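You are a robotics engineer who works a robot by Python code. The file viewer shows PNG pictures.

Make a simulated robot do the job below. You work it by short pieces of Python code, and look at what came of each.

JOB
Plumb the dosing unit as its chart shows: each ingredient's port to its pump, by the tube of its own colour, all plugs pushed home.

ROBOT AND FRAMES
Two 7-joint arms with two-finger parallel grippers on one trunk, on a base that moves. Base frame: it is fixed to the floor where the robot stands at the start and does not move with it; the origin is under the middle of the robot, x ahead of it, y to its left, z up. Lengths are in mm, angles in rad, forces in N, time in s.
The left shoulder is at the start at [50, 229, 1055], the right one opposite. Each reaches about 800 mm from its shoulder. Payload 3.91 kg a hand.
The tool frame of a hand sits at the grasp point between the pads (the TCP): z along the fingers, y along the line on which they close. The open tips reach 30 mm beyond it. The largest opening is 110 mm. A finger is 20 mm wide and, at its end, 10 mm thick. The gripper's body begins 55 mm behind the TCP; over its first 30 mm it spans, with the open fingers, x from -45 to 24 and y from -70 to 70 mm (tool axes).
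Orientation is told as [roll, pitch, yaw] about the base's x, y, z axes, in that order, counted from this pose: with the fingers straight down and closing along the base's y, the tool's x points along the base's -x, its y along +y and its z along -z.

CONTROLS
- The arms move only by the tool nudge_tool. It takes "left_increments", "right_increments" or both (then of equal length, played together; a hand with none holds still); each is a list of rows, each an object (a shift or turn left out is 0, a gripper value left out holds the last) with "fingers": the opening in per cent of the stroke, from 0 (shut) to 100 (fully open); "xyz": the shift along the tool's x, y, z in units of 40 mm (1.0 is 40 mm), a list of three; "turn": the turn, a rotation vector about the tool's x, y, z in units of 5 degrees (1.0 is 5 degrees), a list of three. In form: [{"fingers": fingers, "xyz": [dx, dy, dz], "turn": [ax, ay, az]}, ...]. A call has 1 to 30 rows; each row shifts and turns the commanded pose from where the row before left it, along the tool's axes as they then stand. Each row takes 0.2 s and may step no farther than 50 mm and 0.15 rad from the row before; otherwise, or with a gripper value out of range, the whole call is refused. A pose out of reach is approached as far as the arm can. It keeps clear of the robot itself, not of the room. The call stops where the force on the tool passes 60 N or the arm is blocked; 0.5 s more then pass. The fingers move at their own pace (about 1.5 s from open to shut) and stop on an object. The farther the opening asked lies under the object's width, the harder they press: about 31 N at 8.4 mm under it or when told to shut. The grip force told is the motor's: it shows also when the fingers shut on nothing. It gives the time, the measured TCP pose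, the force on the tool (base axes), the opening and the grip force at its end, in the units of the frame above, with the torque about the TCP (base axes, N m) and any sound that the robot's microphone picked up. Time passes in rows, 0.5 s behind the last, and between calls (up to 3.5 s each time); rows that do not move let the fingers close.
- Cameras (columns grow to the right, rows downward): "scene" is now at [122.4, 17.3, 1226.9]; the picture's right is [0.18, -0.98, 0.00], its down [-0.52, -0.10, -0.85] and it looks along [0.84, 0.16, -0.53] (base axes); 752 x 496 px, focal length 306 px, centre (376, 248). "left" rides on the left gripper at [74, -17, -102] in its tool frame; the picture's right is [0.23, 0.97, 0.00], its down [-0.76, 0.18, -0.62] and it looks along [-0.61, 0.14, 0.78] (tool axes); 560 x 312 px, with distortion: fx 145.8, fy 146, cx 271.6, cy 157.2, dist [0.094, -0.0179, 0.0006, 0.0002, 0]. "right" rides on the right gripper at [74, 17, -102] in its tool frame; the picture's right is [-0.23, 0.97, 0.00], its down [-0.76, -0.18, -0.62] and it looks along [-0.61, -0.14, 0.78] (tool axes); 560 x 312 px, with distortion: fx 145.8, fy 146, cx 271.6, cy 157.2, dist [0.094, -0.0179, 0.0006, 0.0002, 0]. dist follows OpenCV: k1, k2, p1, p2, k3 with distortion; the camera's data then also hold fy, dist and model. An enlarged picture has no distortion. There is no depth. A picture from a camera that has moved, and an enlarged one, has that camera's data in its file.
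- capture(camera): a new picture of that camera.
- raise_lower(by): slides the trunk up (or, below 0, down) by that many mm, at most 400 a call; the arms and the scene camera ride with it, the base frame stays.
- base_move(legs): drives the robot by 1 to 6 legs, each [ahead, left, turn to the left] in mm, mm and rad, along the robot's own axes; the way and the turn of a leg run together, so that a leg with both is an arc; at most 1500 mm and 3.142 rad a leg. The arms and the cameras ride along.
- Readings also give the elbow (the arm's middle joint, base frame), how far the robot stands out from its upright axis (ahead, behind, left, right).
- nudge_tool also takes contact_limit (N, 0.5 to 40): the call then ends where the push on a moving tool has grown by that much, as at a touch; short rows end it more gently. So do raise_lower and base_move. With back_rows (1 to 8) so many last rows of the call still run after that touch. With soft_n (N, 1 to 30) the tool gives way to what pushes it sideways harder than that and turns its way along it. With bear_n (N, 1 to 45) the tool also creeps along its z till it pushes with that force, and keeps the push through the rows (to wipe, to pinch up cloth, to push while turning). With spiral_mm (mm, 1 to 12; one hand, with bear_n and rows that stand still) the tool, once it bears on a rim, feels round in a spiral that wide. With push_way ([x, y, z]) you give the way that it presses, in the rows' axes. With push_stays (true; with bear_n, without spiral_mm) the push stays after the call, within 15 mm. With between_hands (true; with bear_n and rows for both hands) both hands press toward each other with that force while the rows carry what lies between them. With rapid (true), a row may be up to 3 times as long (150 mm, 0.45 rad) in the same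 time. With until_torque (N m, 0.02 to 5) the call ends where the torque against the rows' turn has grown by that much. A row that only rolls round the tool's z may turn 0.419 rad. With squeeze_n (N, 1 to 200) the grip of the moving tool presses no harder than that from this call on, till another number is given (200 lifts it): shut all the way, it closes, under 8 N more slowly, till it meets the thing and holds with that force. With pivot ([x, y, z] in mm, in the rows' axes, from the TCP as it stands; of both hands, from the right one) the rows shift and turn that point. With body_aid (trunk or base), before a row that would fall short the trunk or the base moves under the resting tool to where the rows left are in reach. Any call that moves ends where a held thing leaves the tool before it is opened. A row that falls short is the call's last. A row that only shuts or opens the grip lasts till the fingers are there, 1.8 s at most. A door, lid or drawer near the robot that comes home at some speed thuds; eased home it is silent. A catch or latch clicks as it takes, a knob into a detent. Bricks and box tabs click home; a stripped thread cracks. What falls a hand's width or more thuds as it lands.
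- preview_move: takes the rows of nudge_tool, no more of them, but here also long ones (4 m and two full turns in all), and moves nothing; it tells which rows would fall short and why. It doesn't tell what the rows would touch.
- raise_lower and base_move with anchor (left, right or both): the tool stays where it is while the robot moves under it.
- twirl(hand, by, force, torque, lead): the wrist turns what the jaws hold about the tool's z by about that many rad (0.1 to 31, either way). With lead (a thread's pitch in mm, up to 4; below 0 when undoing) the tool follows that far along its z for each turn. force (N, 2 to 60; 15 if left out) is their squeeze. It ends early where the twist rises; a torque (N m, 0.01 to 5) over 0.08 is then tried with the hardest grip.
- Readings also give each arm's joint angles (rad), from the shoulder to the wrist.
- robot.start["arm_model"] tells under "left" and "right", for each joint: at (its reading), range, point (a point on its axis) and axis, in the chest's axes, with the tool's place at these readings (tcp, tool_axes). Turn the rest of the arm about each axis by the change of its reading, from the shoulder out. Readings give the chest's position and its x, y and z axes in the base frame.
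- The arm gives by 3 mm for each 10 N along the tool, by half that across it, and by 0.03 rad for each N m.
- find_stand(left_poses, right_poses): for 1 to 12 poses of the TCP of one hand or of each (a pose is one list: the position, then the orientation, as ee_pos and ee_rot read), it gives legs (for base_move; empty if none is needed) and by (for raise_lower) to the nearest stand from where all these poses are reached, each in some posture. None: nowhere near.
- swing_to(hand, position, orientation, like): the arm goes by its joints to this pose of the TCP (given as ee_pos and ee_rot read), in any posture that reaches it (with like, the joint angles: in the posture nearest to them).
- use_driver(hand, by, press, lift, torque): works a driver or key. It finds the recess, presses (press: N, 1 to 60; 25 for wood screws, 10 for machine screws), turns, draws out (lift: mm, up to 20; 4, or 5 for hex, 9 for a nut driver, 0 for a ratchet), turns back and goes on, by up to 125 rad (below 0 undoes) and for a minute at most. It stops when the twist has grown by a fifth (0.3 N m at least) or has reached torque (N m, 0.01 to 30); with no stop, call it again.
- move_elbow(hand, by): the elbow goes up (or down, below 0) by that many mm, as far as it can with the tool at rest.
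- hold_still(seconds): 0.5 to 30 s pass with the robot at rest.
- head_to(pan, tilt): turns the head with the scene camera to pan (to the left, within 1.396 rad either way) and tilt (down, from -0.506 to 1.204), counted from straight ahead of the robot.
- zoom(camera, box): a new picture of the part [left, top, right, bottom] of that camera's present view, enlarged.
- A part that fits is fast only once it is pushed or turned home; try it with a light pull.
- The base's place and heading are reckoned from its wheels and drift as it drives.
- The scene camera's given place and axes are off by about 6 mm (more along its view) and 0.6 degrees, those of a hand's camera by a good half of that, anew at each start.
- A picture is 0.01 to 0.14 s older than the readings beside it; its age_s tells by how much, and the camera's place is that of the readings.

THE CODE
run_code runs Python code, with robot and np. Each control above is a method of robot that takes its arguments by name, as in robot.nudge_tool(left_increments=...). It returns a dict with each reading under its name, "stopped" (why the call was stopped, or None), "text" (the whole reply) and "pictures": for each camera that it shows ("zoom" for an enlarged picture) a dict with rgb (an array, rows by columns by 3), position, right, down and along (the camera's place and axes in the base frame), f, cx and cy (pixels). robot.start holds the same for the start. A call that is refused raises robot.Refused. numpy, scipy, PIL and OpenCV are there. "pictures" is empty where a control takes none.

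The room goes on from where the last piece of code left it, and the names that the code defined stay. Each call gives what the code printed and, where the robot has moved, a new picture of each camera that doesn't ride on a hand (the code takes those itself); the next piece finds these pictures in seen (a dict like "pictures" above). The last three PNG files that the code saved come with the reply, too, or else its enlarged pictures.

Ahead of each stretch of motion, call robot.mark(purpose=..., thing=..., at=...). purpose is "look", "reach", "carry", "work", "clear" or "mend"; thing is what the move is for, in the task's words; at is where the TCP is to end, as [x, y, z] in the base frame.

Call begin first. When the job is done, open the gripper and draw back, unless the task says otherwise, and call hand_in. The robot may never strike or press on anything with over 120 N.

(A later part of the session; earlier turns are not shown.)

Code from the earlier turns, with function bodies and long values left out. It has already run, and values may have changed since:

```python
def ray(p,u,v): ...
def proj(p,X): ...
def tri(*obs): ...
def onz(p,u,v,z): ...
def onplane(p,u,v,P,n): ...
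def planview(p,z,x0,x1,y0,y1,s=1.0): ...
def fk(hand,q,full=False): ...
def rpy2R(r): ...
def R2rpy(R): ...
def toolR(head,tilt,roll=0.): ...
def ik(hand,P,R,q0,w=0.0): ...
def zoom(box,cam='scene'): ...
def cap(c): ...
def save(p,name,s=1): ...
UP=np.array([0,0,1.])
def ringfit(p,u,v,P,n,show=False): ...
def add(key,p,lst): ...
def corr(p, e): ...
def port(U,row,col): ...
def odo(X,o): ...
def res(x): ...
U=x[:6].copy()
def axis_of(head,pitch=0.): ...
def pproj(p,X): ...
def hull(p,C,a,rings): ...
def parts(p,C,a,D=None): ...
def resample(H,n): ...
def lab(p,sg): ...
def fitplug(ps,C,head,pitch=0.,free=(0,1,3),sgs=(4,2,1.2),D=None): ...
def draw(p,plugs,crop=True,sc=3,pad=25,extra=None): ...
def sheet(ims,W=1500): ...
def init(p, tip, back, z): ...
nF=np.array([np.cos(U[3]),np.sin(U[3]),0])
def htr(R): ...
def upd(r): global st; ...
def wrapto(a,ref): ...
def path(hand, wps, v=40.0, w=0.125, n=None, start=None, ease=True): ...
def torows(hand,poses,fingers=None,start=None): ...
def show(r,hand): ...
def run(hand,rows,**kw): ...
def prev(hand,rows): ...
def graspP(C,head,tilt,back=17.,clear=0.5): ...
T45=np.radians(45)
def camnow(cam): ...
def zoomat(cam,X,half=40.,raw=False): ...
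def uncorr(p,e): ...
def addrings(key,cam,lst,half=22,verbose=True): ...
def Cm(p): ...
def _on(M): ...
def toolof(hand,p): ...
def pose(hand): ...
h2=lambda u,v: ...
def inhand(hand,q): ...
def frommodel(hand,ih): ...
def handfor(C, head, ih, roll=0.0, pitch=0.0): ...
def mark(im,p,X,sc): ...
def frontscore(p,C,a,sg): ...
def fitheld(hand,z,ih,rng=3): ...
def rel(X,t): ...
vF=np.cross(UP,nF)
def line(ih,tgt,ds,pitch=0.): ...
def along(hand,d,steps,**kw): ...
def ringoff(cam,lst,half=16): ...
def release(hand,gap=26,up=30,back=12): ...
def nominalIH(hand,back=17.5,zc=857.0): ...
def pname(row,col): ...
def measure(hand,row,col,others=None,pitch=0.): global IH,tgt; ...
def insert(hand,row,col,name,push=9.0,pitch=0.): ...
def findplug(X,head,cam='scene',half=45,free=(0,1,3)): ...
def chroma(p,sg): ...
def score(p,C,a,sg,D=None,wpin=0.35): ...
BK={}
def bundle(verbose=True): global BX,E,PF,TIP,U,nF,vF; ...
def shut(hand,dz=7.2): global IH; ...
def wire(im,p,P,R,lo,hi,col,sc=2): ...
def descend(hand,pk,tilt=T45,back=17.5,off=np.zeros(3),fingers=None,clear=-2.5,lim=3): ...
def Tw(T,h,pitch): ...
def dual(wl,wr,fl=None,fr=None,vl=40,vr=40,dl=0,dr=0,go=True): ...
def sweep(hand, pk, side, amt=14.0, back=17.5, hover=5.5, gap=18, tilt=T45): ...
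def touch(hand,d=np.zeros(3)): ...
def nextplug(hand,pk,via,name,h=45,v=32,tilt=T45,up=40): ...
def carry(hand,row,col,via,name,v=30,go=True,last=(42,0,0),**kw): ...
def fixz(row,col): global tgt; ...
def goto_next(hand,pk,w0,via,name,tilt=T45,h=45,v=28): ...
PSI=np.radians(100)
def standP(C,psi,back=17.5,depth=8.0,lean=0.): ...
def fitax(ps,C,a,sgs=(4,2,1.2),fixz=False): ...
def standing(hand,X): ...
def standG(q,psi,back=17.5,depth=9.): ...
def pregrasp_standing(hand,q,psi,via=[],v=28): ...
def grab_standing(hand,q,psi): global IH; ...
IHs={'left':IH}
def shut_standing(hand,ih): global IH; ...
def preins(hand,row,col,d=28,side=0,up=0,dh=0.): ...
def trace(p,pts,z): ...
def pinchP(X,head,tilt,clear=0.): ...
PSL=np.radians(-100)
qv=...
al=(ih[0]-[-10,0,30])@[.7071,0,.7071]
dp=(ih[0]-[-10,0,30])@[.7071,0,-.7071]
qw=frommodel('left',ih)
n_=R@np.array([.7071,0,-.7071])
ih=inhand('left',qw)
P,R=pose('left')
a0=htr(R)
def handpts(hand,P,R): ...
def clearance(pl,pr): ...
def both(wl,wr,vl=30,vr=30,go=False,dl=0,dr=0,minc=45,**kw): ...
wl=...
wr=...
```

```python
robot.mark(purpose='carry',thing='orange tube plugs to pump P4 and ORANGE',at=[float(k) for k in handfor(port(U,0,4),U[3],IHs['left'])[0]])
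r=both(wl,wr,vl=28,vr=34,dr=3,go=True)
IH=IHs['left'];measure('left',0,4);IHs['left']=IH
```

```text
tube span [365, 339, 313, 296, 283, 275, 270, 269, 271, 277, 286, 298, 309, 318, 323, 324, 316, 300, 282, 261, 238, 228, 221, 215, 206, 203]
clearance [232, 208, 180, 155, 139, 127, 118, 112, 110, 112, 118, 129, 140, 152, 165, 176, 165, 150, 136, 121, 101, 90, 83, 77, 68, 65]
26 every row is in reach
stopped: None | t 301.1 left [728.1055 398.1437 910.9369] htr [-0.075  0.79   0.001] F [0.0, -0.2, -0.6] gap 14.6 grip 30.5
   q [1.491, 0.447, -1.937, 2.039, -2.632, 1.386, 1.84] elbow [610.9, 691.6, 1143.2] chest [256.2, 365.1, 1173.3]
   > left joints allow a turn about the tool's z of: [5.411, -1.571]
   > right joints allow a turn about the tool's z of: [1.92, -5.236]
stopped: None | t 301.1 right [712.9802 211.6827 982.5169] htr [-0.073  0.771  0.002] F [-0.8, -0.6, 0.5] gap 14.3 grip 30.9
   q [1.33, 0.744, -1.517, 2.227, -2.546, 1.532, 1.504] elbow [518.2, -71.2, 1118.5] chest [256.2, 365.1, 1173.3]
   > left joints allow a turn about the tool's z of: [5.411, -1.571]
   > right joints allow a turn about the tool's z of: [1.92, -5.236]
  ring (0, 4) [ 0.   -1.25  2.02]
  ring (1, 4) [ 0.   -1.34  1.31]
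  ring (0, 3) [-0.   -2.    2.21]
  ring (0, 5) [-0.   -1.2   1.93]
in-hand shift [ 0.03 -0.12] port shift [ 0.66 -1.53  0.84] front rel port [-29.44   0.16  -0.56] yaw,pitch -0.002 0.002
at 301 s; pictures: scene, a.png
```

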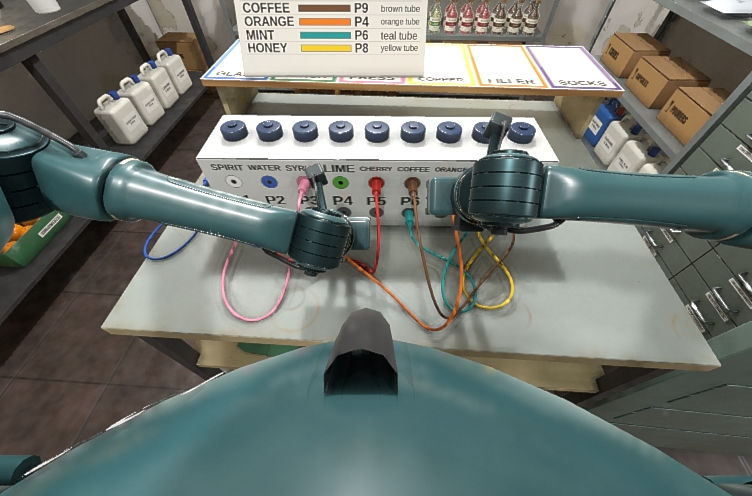

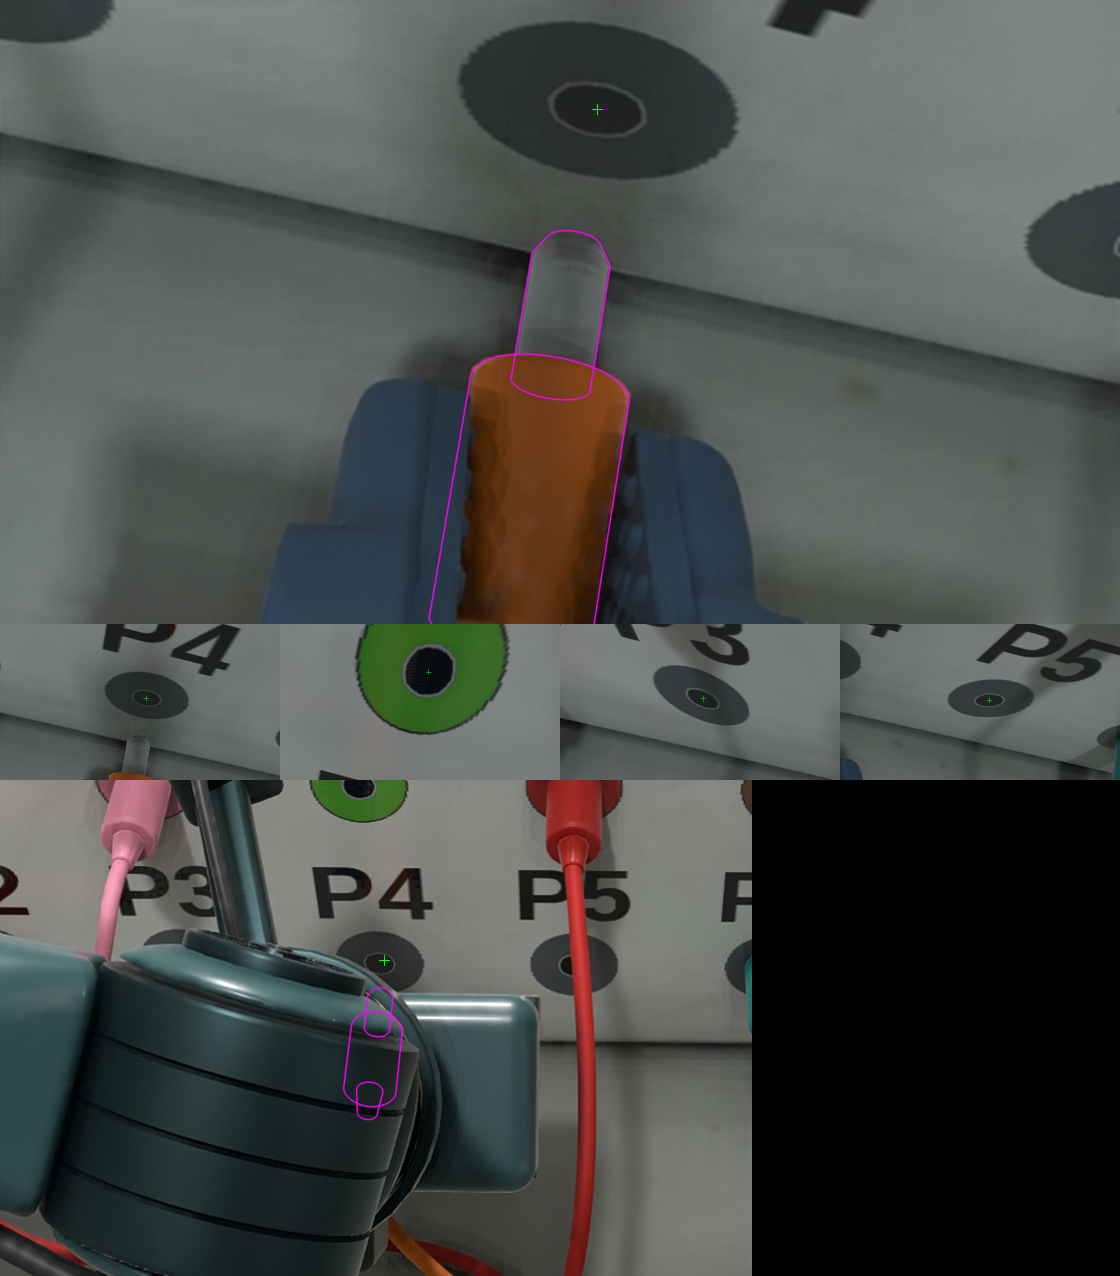

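```python
fixz(0,4);ok=insert('left',0,4,'orange')
if ok:
    robot.mark(purpose='clear',thing='seated orange plug',at=[float(t) for t in pose('left')[0]])
    r=run('left',[dict(fingers=26)])
    IH=IHs['right'];measure('right',1,7);IHs['right']=IH
```

```text
stopped: None | t 303.0 left [749.0102 397.0106 911.7529] htr [-0.074  0.788  0.003] F [-3.0, 0.6, -1.3] gap 14.6 grip 30.9
   q [1.494, 0.442, -1.92, 1.963, -2.606, 1.333, 1.787] elbow [610.6, 691.1, 1143.6] chest [256.0, 365.2, 1173.3]
   > left joints allow a turn about the tool's z of: [5.411, -1.571]
  front rel port [-8.55  0.64  0.77]
stopped: None | t 304.2 left [757.6957 398.0301 911.0771] htr [-0.074  0.773  0.003] F [-24.3, 4.9, 4.8] gap 14.7 grip 31.2
   q [1.494, 0.438, -1.909, 1.925, -2.58, 1.304, 1.756] elbow [611.1, 694.1, 1147.3] chest [254.1, 366.4, 1173.0]
   > left joints allow a turn about the tool's z of: [5.236, -1.745]
   > heard: snap
  front rel port [-0.24  2.29 -0.37] push -24.6
stopped: None | t 305.3 left [756.9746 398.1884 910.8028] htr [-0.074  0.794  0.002] F [3.9, 0.5, 1.5] gap 14.6 grip 30.9
   q [1.503, 0.436, -1.93, 1.944, -2.608, 1.312, 1.789] elbow [611.4, 691.5, 1146.8] chest [257.1, 365.2, 1172.4]
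   > left joints allow a turn about the tool's z of: [5.411, -1.571]
  front rel port [-0.56  2.36  0.03] pull 3.9
stopped: None | t 306.3 left [756.9534 398.1774 910.7011] htr [-0.074  0.794  0.002] F [0.1, 0.2, 0.3] gap 28.6 grip 0.1
   q [1.503, 0.436, -1.93, 1.943, -2.608, 1.311, 1.787] elbow [611.4, 691.5, 1146.8] chest [256.7, 365.3, 1172.4]
   > left joints allow a turn about the tool's z of: [5.411, -1.571]
  ring (1, 7) [ 0.    0.76 -0.67]
in-hand shift [-0.06 -0.08] port shift [-0.31  0.68 -0.12] front rel port [-31.91   0.38  -2.09] yaw,pitch -0.0 -0.001
at 306 s; pictures: scene, a.png
```

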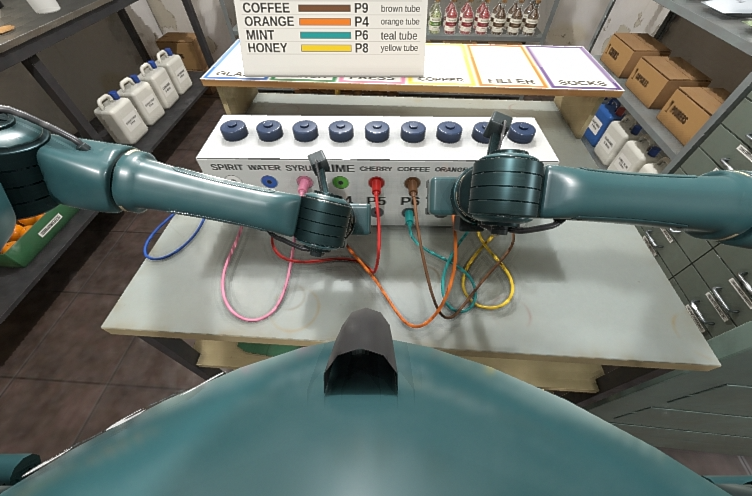

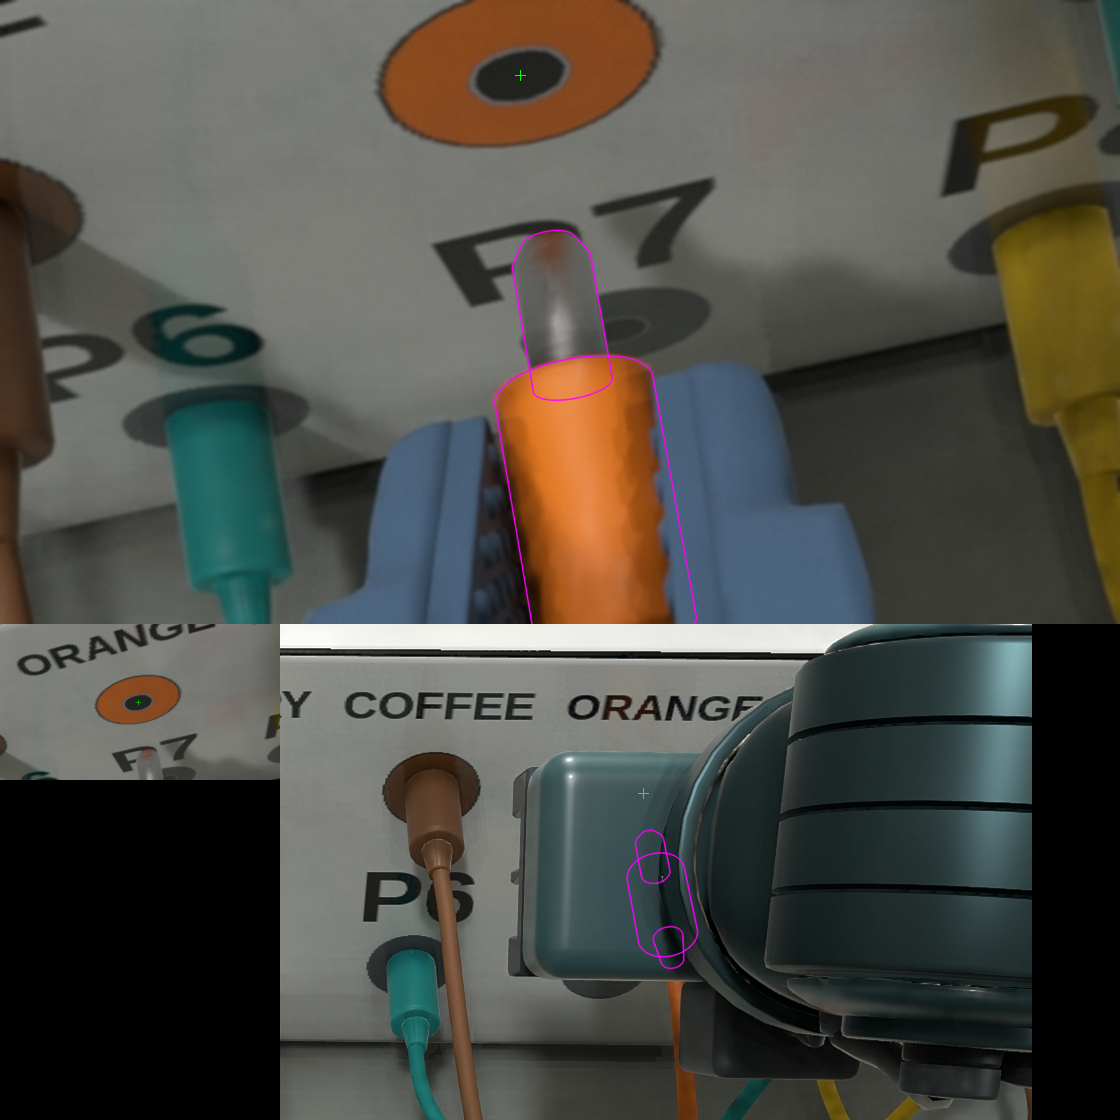

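```python
fixz(1,7);ok=insert('right',1,7,'orange')
pk,z=findplug(BK['blue_out'][0],BK['blue_out'][1]);print(pk,BK['blue_out'])
pk=BK['blue_out'];G=graspP(pk[0],pk[1],T45)
P,R=pose('left');a0=htr(R);w0l=(P-nF*22+UP*30,a0)
_,w0r=release('right',up=45,back=14)
spr=standP(np.array([590,440,865.]),PSI)
wl=[w0l,(np.array([700,450,1050.]),(-0.1,T45)),(np.array([760,700,1070.]),(-0.2,T45)),(G+[-25,8,110],(pk[1],T45)),(G+[0,0,45],(pk[1],T45))]
wr=[w0r,(np.array([660,210,1070.]),(-0.6,0.1)),(spr[0]+[20,-160,150],spr[1])]
r=dual(wl,wr,vl=36,vr=25,go=False)
save(z,'a.png')
```

```text
stopped: None | t 308.4 right [738.0935 209.0635 985.2061] htr [-0.069  0.762  0.004] F [-3.2, 2.0, -3.0] gap 14.3 grip 31.6
   q [1.342, 0.731, -1.496, 2.14, -2.51, 1.478, 1.443] elbow [521.0, -72.0, 1118.8] chest [256.6, 365.5, 1172.4]
   > right joints allow a turn about the tool's z of: [2.094, -5.061]
  front rel port [-6.65 -0.25 -0.21]
stopped: None | t 309.6 right [745.1063 209.4057 986.1205] htr [-0.067  0.753  0.002] F [-21.7, -0.2, 1.3] gap 14.3 grip 31.1
   q [1.344, 0.721, -1.489, 2.1, -2.492, 1.463, 1.419] elbow [524.3, -68.2, 1120.1] chest [253.9, 364.5, 1172.3]
   > right joints allow a turn about the tool's z of: [2.094, -5.061]
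   > heard: snap
  front rel port [0.12 0.61 0.43] push -21.6
stopped: None | t 310.7 right [743.6327 208.8551 985.3092] htr [-0.074  0.774  0.004] F [5.6, 0.0, -1.1] gap 14.3 grip 31.2
   q [1.335, 0.723, -1.491, 2.121, -2.527, 1.475, 1.438] elbow [523.9, -69.5, 1116.2] chest [257.6, 364.7, 1172.4]
   > right joints allow a turn about the tool's z of: [2.094, -5.061]
  front rel port [-0.86 -0.2   0.26] pull 5.6
(array([961.5485, 736.5759, 857.    ]), np.float64(-1.6282167622842507), np.float64(0.0)) (array([961.0356, 709.3606, 857.    ]), np.float64(-0.23099768863148268), np.float64(0.0))
21 every row is in reach least distance 203
at 311 s; pictures: scene, a.png
```

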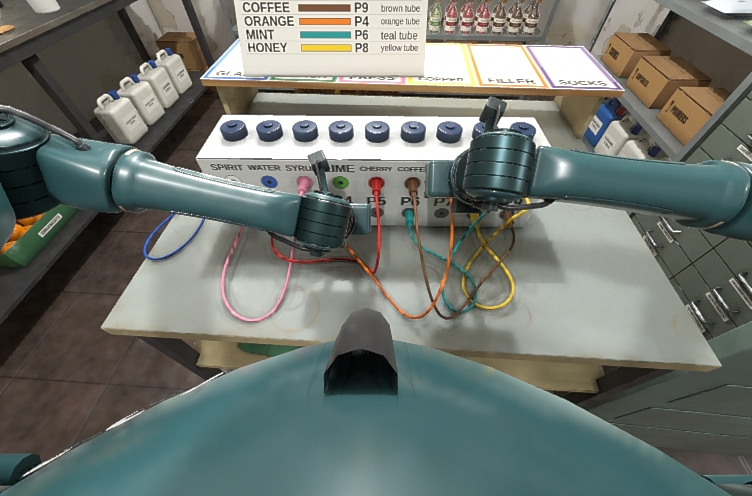

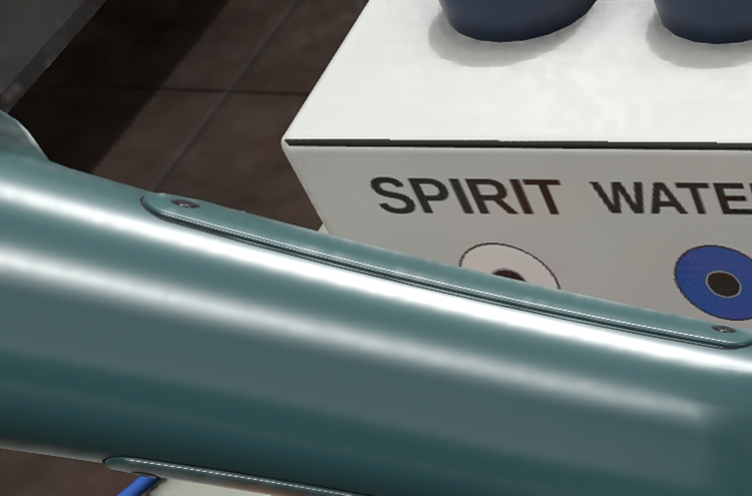

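```python
def unitclear(hand,ps):
    out=[]
    for P,R in ps:
        A,ra=handpts(hand,P,R);d=A-port(U,0,5);L=np.stack([d@nF,d@vF,A[:,2]],1)
        def box(lo,hi): return (np.linalg.norm(np.maximum(0,np.maximum(np.array(lo)-L,L-np.array(hi))),axis=1)-ra).min()
        out.append(int(min(box([0,-297,850],[142,297,1012]),box([50,-275,1012],[105,275,1045]))))
    return out
def dual(wl,wr,fl=None,fr=None,vl=40,vr=40,dl=0,dr=0,go=True,minc=45):
    pl,pr=path('left',wl,v=vl),path('right',wr,v=vr)
    pl=[pose('left')]*dl+pl;pr=[pose('right')]*dr+pr;n=max(len(pl),len(pr))
    pl+=[pl[-1]]*(n-len(pl));pr+=[pr[-1]]*(n-len(pr))
    cl=clearance(pl,pr);print('clearance',min(cl),'unit L',unitclear('left',pl),'R',unitclear('right',pr))
    Lr,Rr=torows('left',pl,fl),torows('right',pr,fr)
    p=robot.preview_move(left_increments=Lr[:30],right_increments=Rr[:30]);print(n,p['text'])
    if go and 'every row is in reach' in p['text'] and min(cl)>minc:
        for i in range(0,n,30):
            r=upd(robot.nudge_tool(left_increments=Lr[i:i+30],right_increments=Rr[i:i+30]))
            if r['stopped']: break
        show(r,'left');show(r,'right');return r
robot.mark(purpose='clear',thing='seated orange plug',at=[float(t) for t in w0r[0]])
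r=run('right',[dict(fingers=26)])
robot.mark(purpose='reach',thing='blue tube, first plug',at=[float(t) for t in G])
r=dual(wl,wr,vl=36,vr=25)
if r:
    pk,z=findplug(pk[0],pk[1],'left');print(pk);save(draw(z,[pk],crop=False,sc=2),'a.png');save(cap('left'),'b.png',2)
```

```text
stopped: None | t 312.1 right [743.7227 208.8866 985.3275] htr [-0.073  0.775  0.004] F [-0.4, 0.1, -0.3] gap 28.4 grip 0.0
   q [1.333, 0.723, -1.491, 2.119, -2.527, 1.473, 1.436] elbow [523.9, -69.5, 1116.2] chest [255.6, 364.8, 1173.8]
   > right joints allow a turn about the tool's z of: [2.094, -5.061]
clearance 63 unit L [6, 23, 35, 45, 56, 62, 62, 61, 59, 56, 52, 56, 65, 64, 67, 60, 49, 43, 38, 35, 33] R [-1, 4, 19, 37, 50, 61, 71, 81, 89, 97, 105, 112, 119, 125, 128, 127, 125, 121, 118, 116, 115]
21 every row is in reach
stopped: None | t 316.8 left [928.4546 717.1858 922.3633] htr [-0.23   0.78  -0.006] F [-0.4, -0.5, -0.8] gap 28.6 grip 0.1
   q [1.485, 0.962, -1.824, 1.25, -1.669, 0.478, 0.218] elbow [523.1, 823.4, 1151.1] chest [255.7, 364.8, 1173.3]
   > left joints allow a turn about the tool's z of: [3.142, -2.793]
   > right joints allow a turn about the tool's z of: [0.698, -5.411]
stopped: None | t 316.8 right [ 612.2001  260.8563 1046.5749] htr [-1.394 -0.782 -0.005] F [0.4, -0.3, -1.0] gap 28.4 grip 0.0
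   q [1.328, 0.951, -1.25, 2.08, -1.112, 1.154, 2.375] elbow [472.5, -119.1, 1132.0] chest [255.7, 364.8, 1173.3]
   > left joints allow a turn about the tool's z of: [3.142, -2.793]
   > right joints allow a turn about the tool's z of: [0.698, -5.411]
(array([963.2942, 710.6123, 857.    ]), np.float64(-0.24278792354410078), np.float64(0.0))
at 317 s; pictures: scene, a.png, b.png
```

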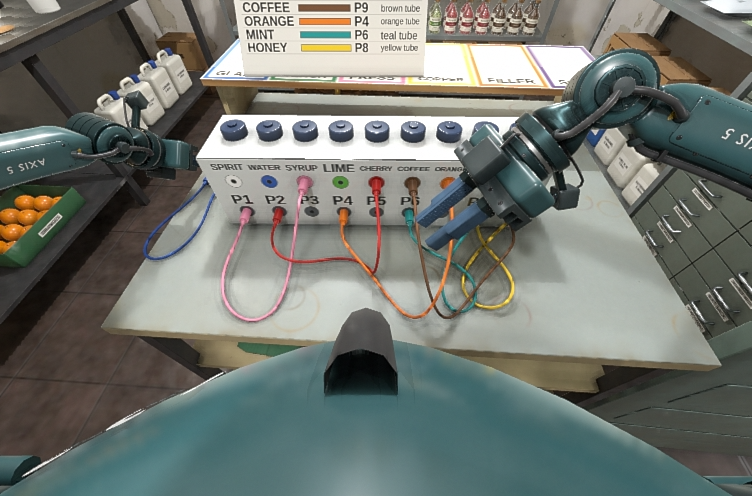

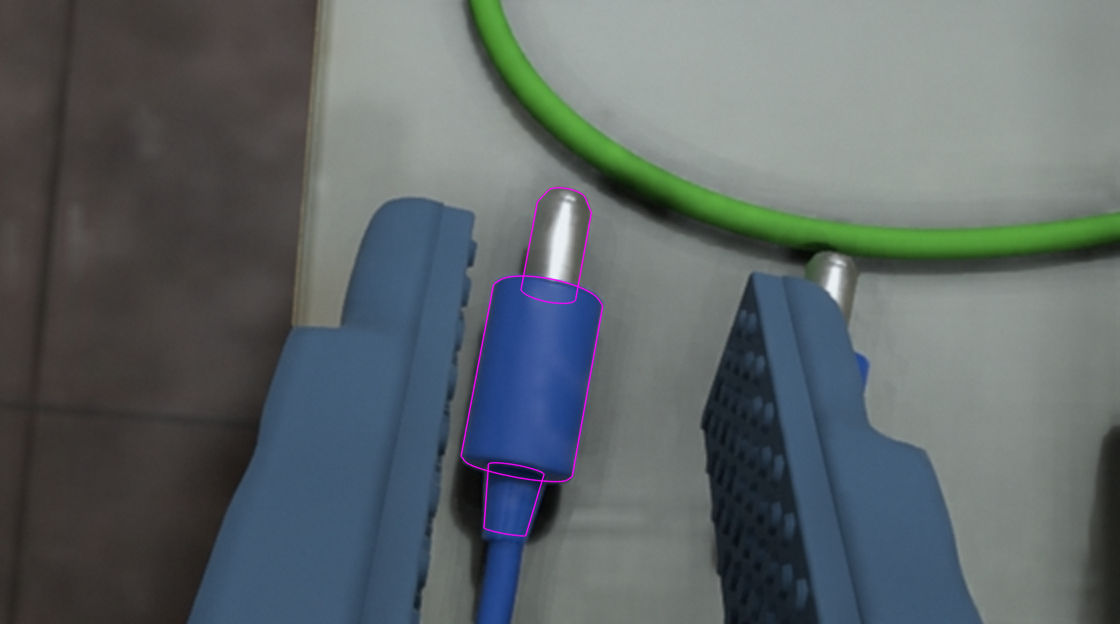

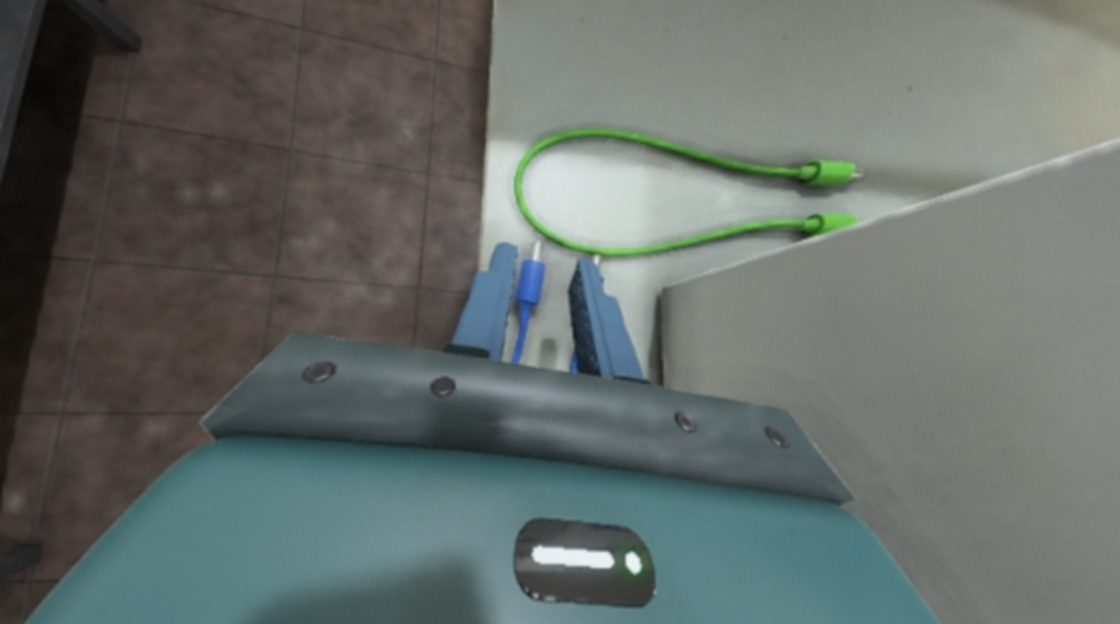

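```python
s=cap('scene'); l=cap('left')
save(s['rgb'],'s.png') if False else None
```

```text
at 317 s; pictures: none, as the robot has not moved
```

```python
s=camnow('scene'); save(s,'s.png',2)
z=zoomat('left',pk[0],60); zs=zoomat('scene',pk[0],120)
save(sheet([draw(z,[pk],crop=False,sc=1),draw(zs,[pk],crop=False,sc=1)]),'a.png')
l=cap('left'); save(l,'l.png',2)
print(pk,pose('left')[0],htr(pose('left')[1]),pose('right')[0],htr(pose('right')[1]))
```

```text
(array([963.2942, 710.6123, 857.    ]), np.float64(-0.24278792354410078), np.float64(0.0)) [928.4546 717.1858 922.3633] [-0.2301  0.7797 -0.0063] [ 612.2001  260.8563 1046.5749] [-1.3941 -0.7818 -0.0053]
at 317 s; pictures: s.png, a.png, l.png
```

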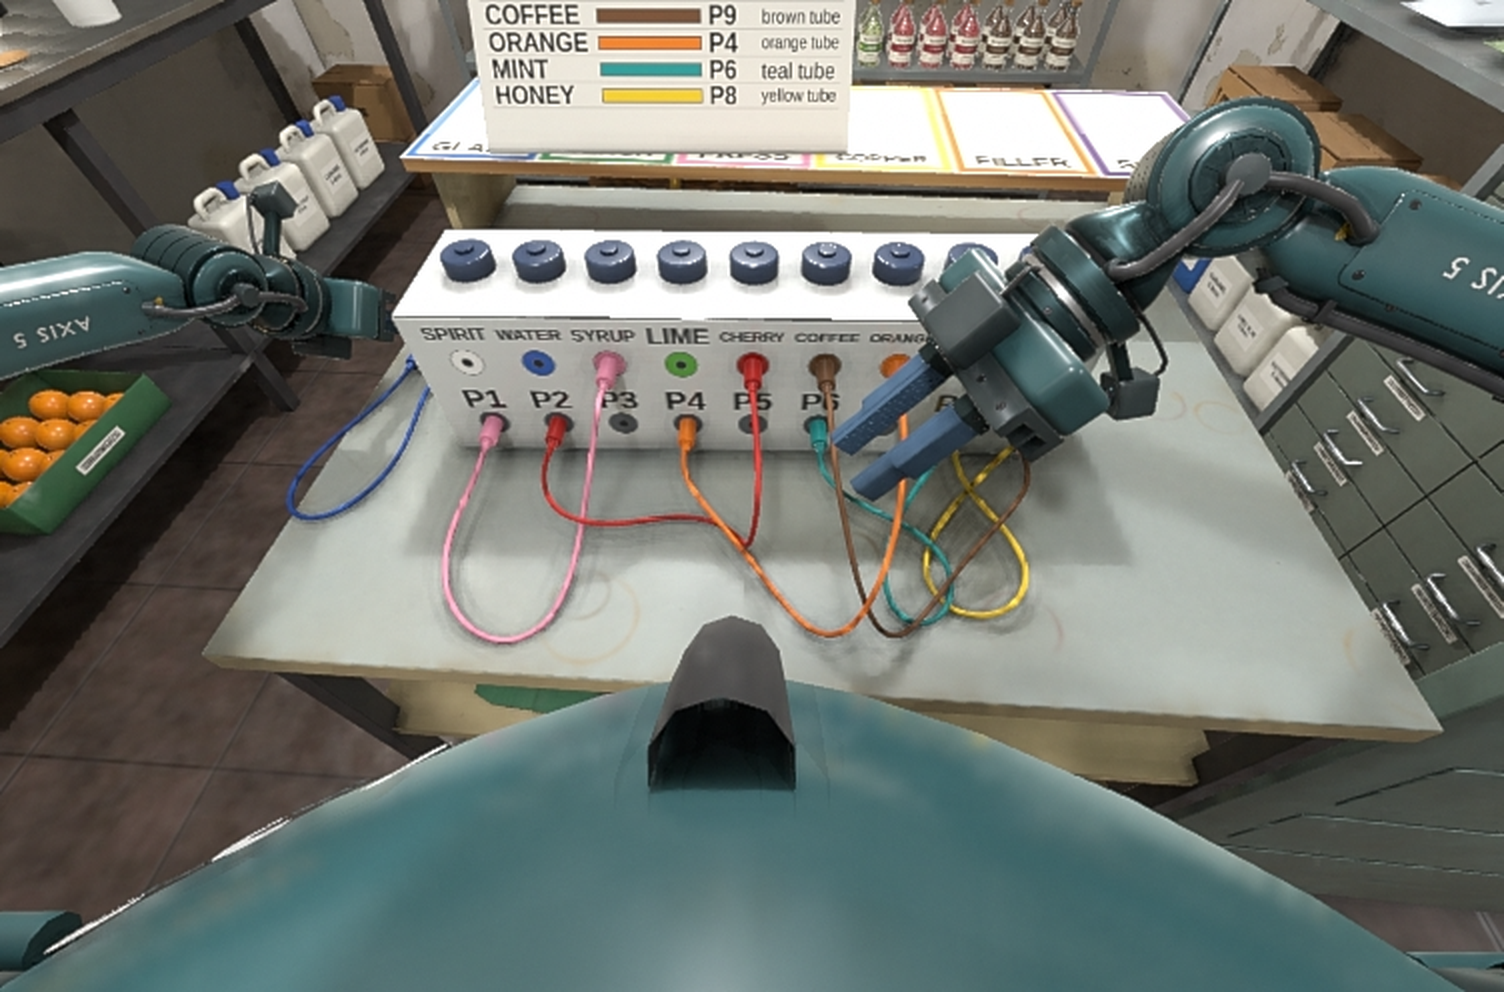

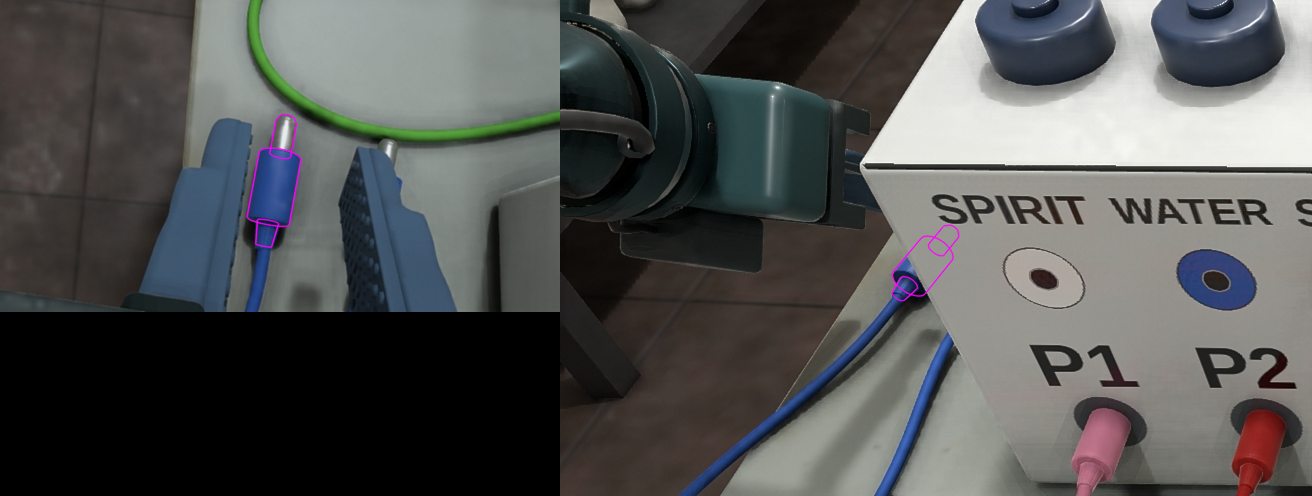

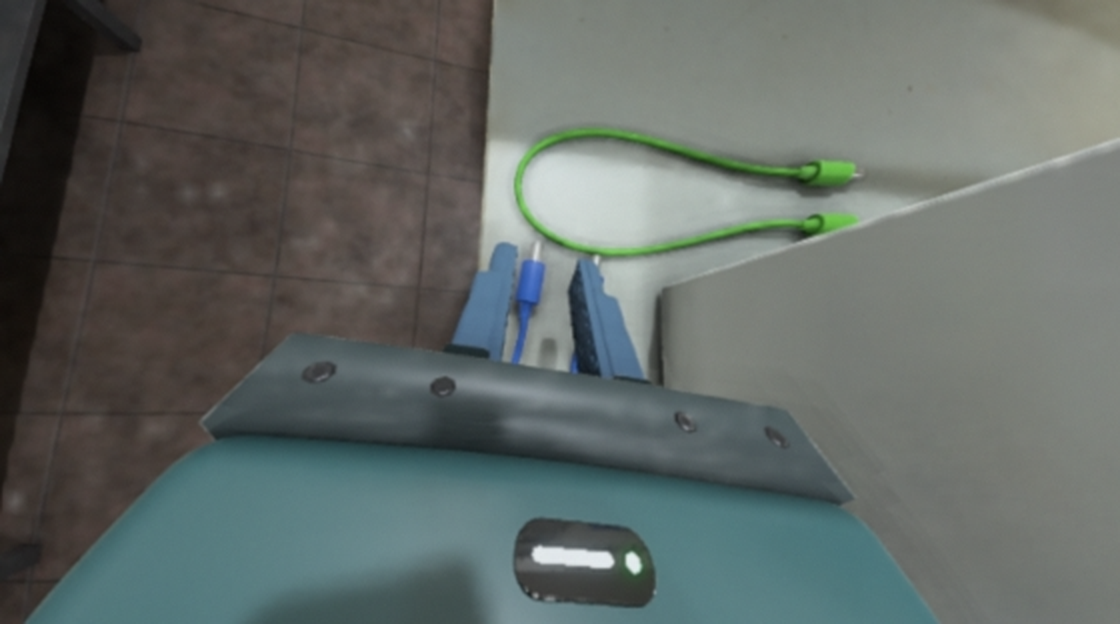

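```python
G=graspP(pk[0],pk[1],T45,back=17.5,clear=0)
robot.mark(purpose='reach',thing='blue tube plug',at=[float(t) for t in G])
kz=descend('left',pk)
z=zoomat('left',pk[0],35);q=fitplug([z],pk[0],pk[1],sgs=(3,1.5));print(q)
save(draw(z,[q],crop=False,sc=2),'a.png')
```

```text
stopped: stopped in row 8 (left hand): the force on the tool changed by as much as was asked; the commanded pose now lies on the row's line, as far along as the tool got | t 319.9 left [931.9857 716.2191 878.8812] htr [-0.239  0.784  0.003] F [-0.6, -0.1, 0.4] gap 28.6 grip 0.0
   q [1.403, 0.906, -1.852, 1.159, -1.635, 0.37, 0.173] elbow [533.5, 809.7, 1136.1] chest [256.4, 364.9, 1173.4]
   > left joints allow a turn about the tool's z of: [3.142, -2.793]
  corner [945.7 713.  850.6] plug front rel corner (along, side) 17.7 -1.9
(array([963.4477, 708.5515, 857.    ]), np.float64(-0.23406696801315122), np.float64(0.0))
at 320 s; pictures: scene, a.png
```

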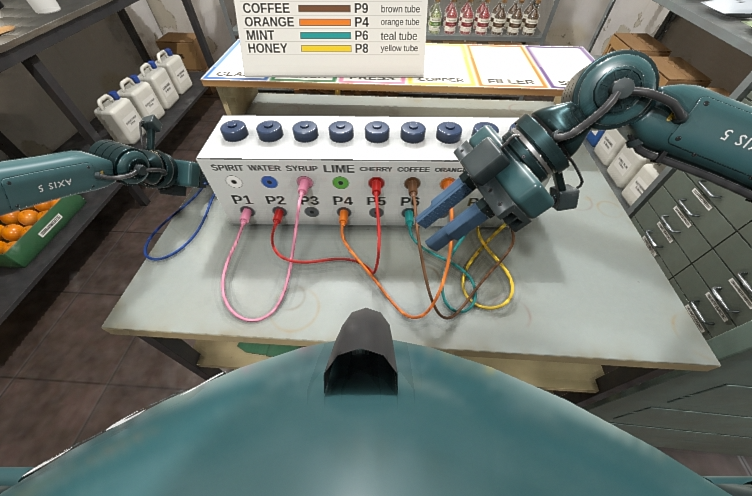

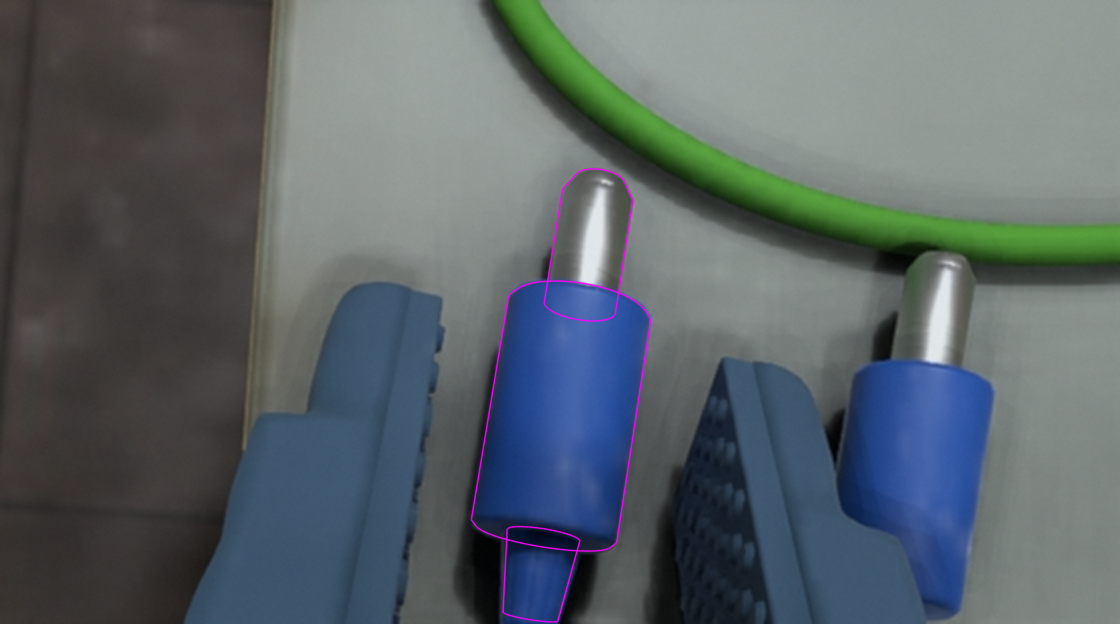

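```python
q=shut('left'); IHs['left']=IH; print(q)
```

```text
stopped: None | t 320.7 left [932.4959 719.3093 876.5385] htr [-0.24   0.783  0.004] F [0.6, -0.3, -0.3] gap 14.3 grip 31.2
   q [1.401, 0.908, -1.85, 1.157, -1.63, 0.37, 0.166] elbow [533.3, 814.1, 1135.8] chest [256.5, 364.9, 1173.5]
   > left joints allow a turn about the tool's z of: [3.142, -2.793]
  shift [0.76 0.11] (array([ 8.0239,  0.0796, 37.7694]), array([ 0.7091, -0.    ,  0.7051]))
(array([963.8932, 711.6342, 855.4145]), np.float64(-0.2399120024036627), np.float64(-1.247452316764789e-16))
at 321 s; pictures: scene, a.png
```

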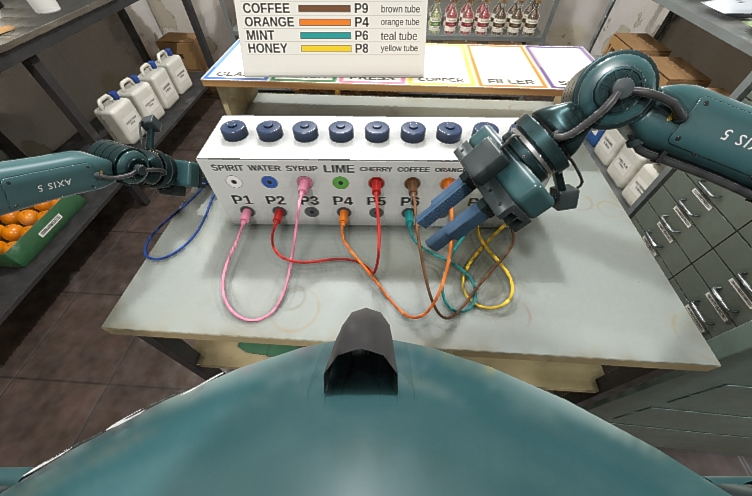

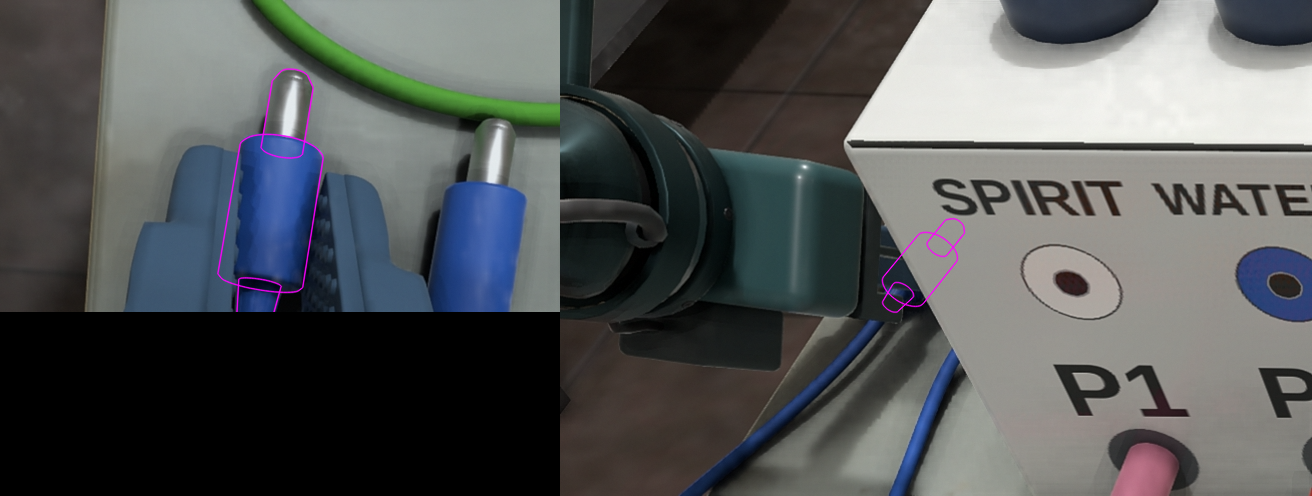

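```python
s=camnow('scene')
for nm,uv in dict(pinkapex=(250,320),pinkR=(290,290),orangeapex=(415,317),edge=(300,342),edge2=(200,335),blueapex=(153,259)).items(): print(nm,onz(s,*uv,853).round(0))
P,R=pose('left');a0=htr(R)
for hd in (-0.5,-0.8,-1.1):
    wps=[(P+[-8,0,40],a0),Tw((830,685,1030),-0.24,0.1),Tw((815,678,1220),-0.24,0.4),Tw((810,675,1335),-0.28,0.5),Tw((790,672,1385),-0.3,0.5),Tw((690,620,1400),(hd-0.3)/2,0.5),Tw((605,480,1385),hd,0.5),Tw((598,450,1365),hd,0.5)]
    ps=path('left',wps,v=35);rows=torows('left',ps);print(hd,len(rows),wps[-1][0].round(0))
    print(robot.preview_move(left_increments=rows[:30])['text'][:300])
    rows2=torows('left',[Tw((605,480,1385),hd,0.5),Tw((598,450,1345),hd,0.5)] and [(w[0],toolR(*w[1])) for w in wps]); print(robot.preview_move(left_increments=rows2)['text'][:300])
```

```text
pinkapex [590. 550. 853.]
pinkR [643. 491. 853.]
orangeapex [580. 280. 853.]
edge [548. 465. 853.]
edge2 [568. 623. 853.]
blueapex [725. 756. 853.]
-0.5 27 [ 634.  430. 1368.]
every row is in reach
every row is in reach
-0.8 27 [ 627.  420. 1368.]
every row is in reach
every row is in reach
-1.1 28 [ 617.  413. 1368.]
every row is in reach
every row is in reach
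at 321 s; pictures: scene
```

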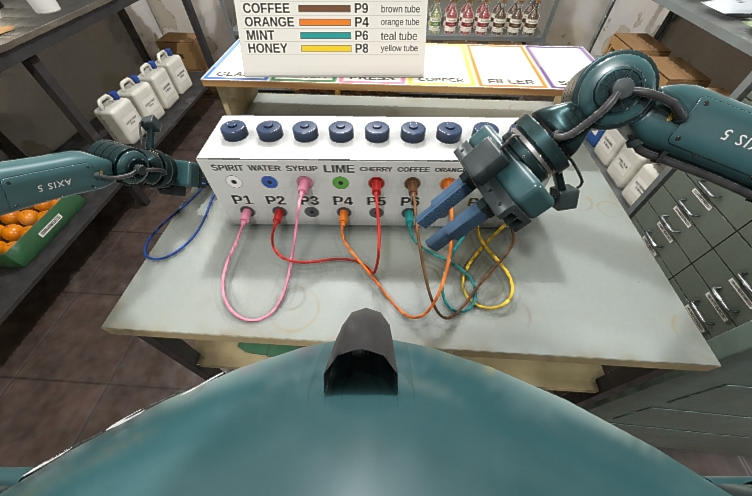

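```python
P,R=pose('left');a0=htr(R);hd=-0.7
w1=[(P+[-8,0,40],a0),Tw((840,685,1030),-0.24,0.1),Tw((825,680,1220),-0.24,0.4),Tw((815,678,1320),-0.26,0.5)]
ps=path('left',w1,v=35,ease=False)
ps+=path('left',[Tw((806,677,1360),-0.28,0.5),Tw((770,670,1390),-0.3,0.5),Tw((690,620,1405),-0.45,0.5),Tw((620,490,1395),hd,0.5),Tw((612,442,1368),hd,0.5)],v=20,start=ps[-1])
rows=torows('left',ps);print(len(rows))
robot.mark(purpose='carry',thing='blue tube to the front of the unit',at=[float(t) for t in ps[-1][0]])
r=run('left',rows)
s=camnow('scene');save(s,'s.png',2)
```

```text
37
stopped: None | t 328.9 left [ 643.1798  410.7206 1373.9697] htr [-0.698  1.283  0.002] F [0.0, -0.3, -0.5] gap 14.5 grip 31.2
   q [2.356, 0.885, -1.401, 2.171, -1.679, 1.004, 0.988] elbow [478.2, 811.4, 1328.3] chest [256.6, 364.9, 1173.1]
   > left joints allow a turn about the tool's z of: [4.014, -1.92]
at 329 s; pictures: scene, s.png
```

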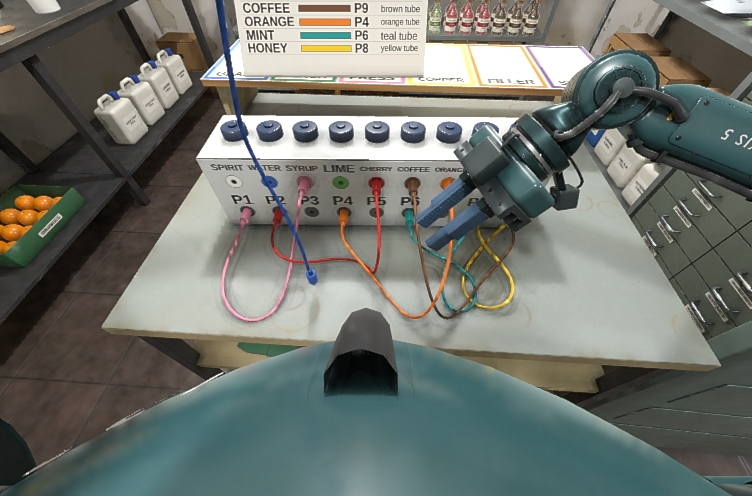

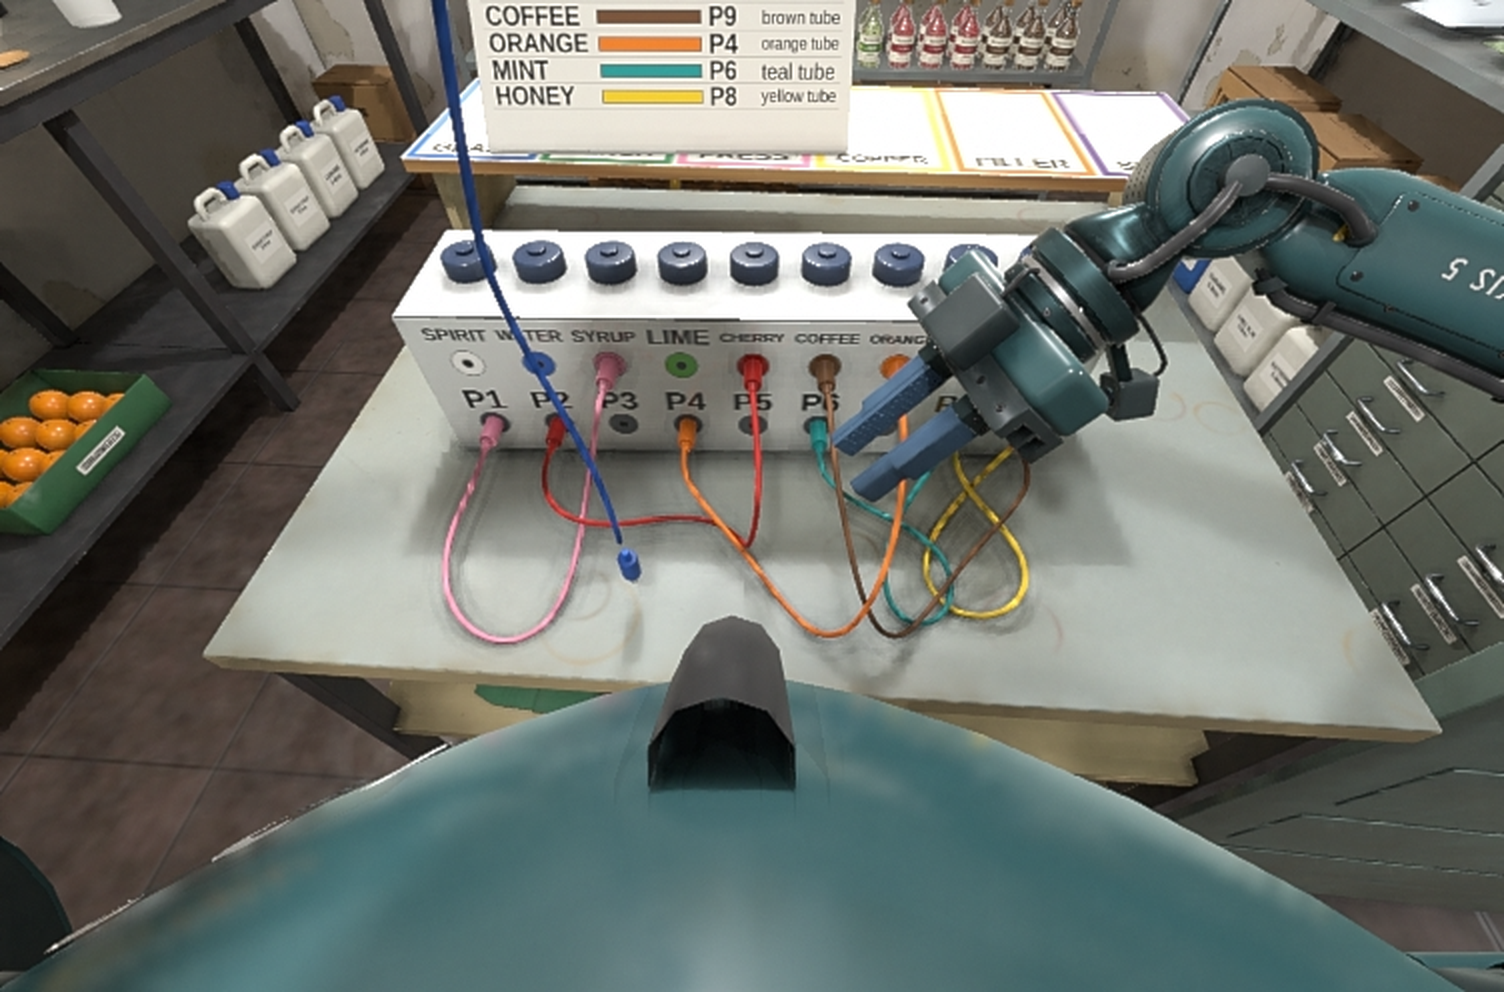

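```python
X=np.array([612,445,885.])
zs=zoomat('scene',X,70);zr=zoomat('right',X,70)
save(sheet([mark(zs['rgb'].copy(),zs,X,2),mark(zr['rgb'].copy(),zr,X,2)]),'a.png')
```

```text
at 333 s; pictures: a.png
```

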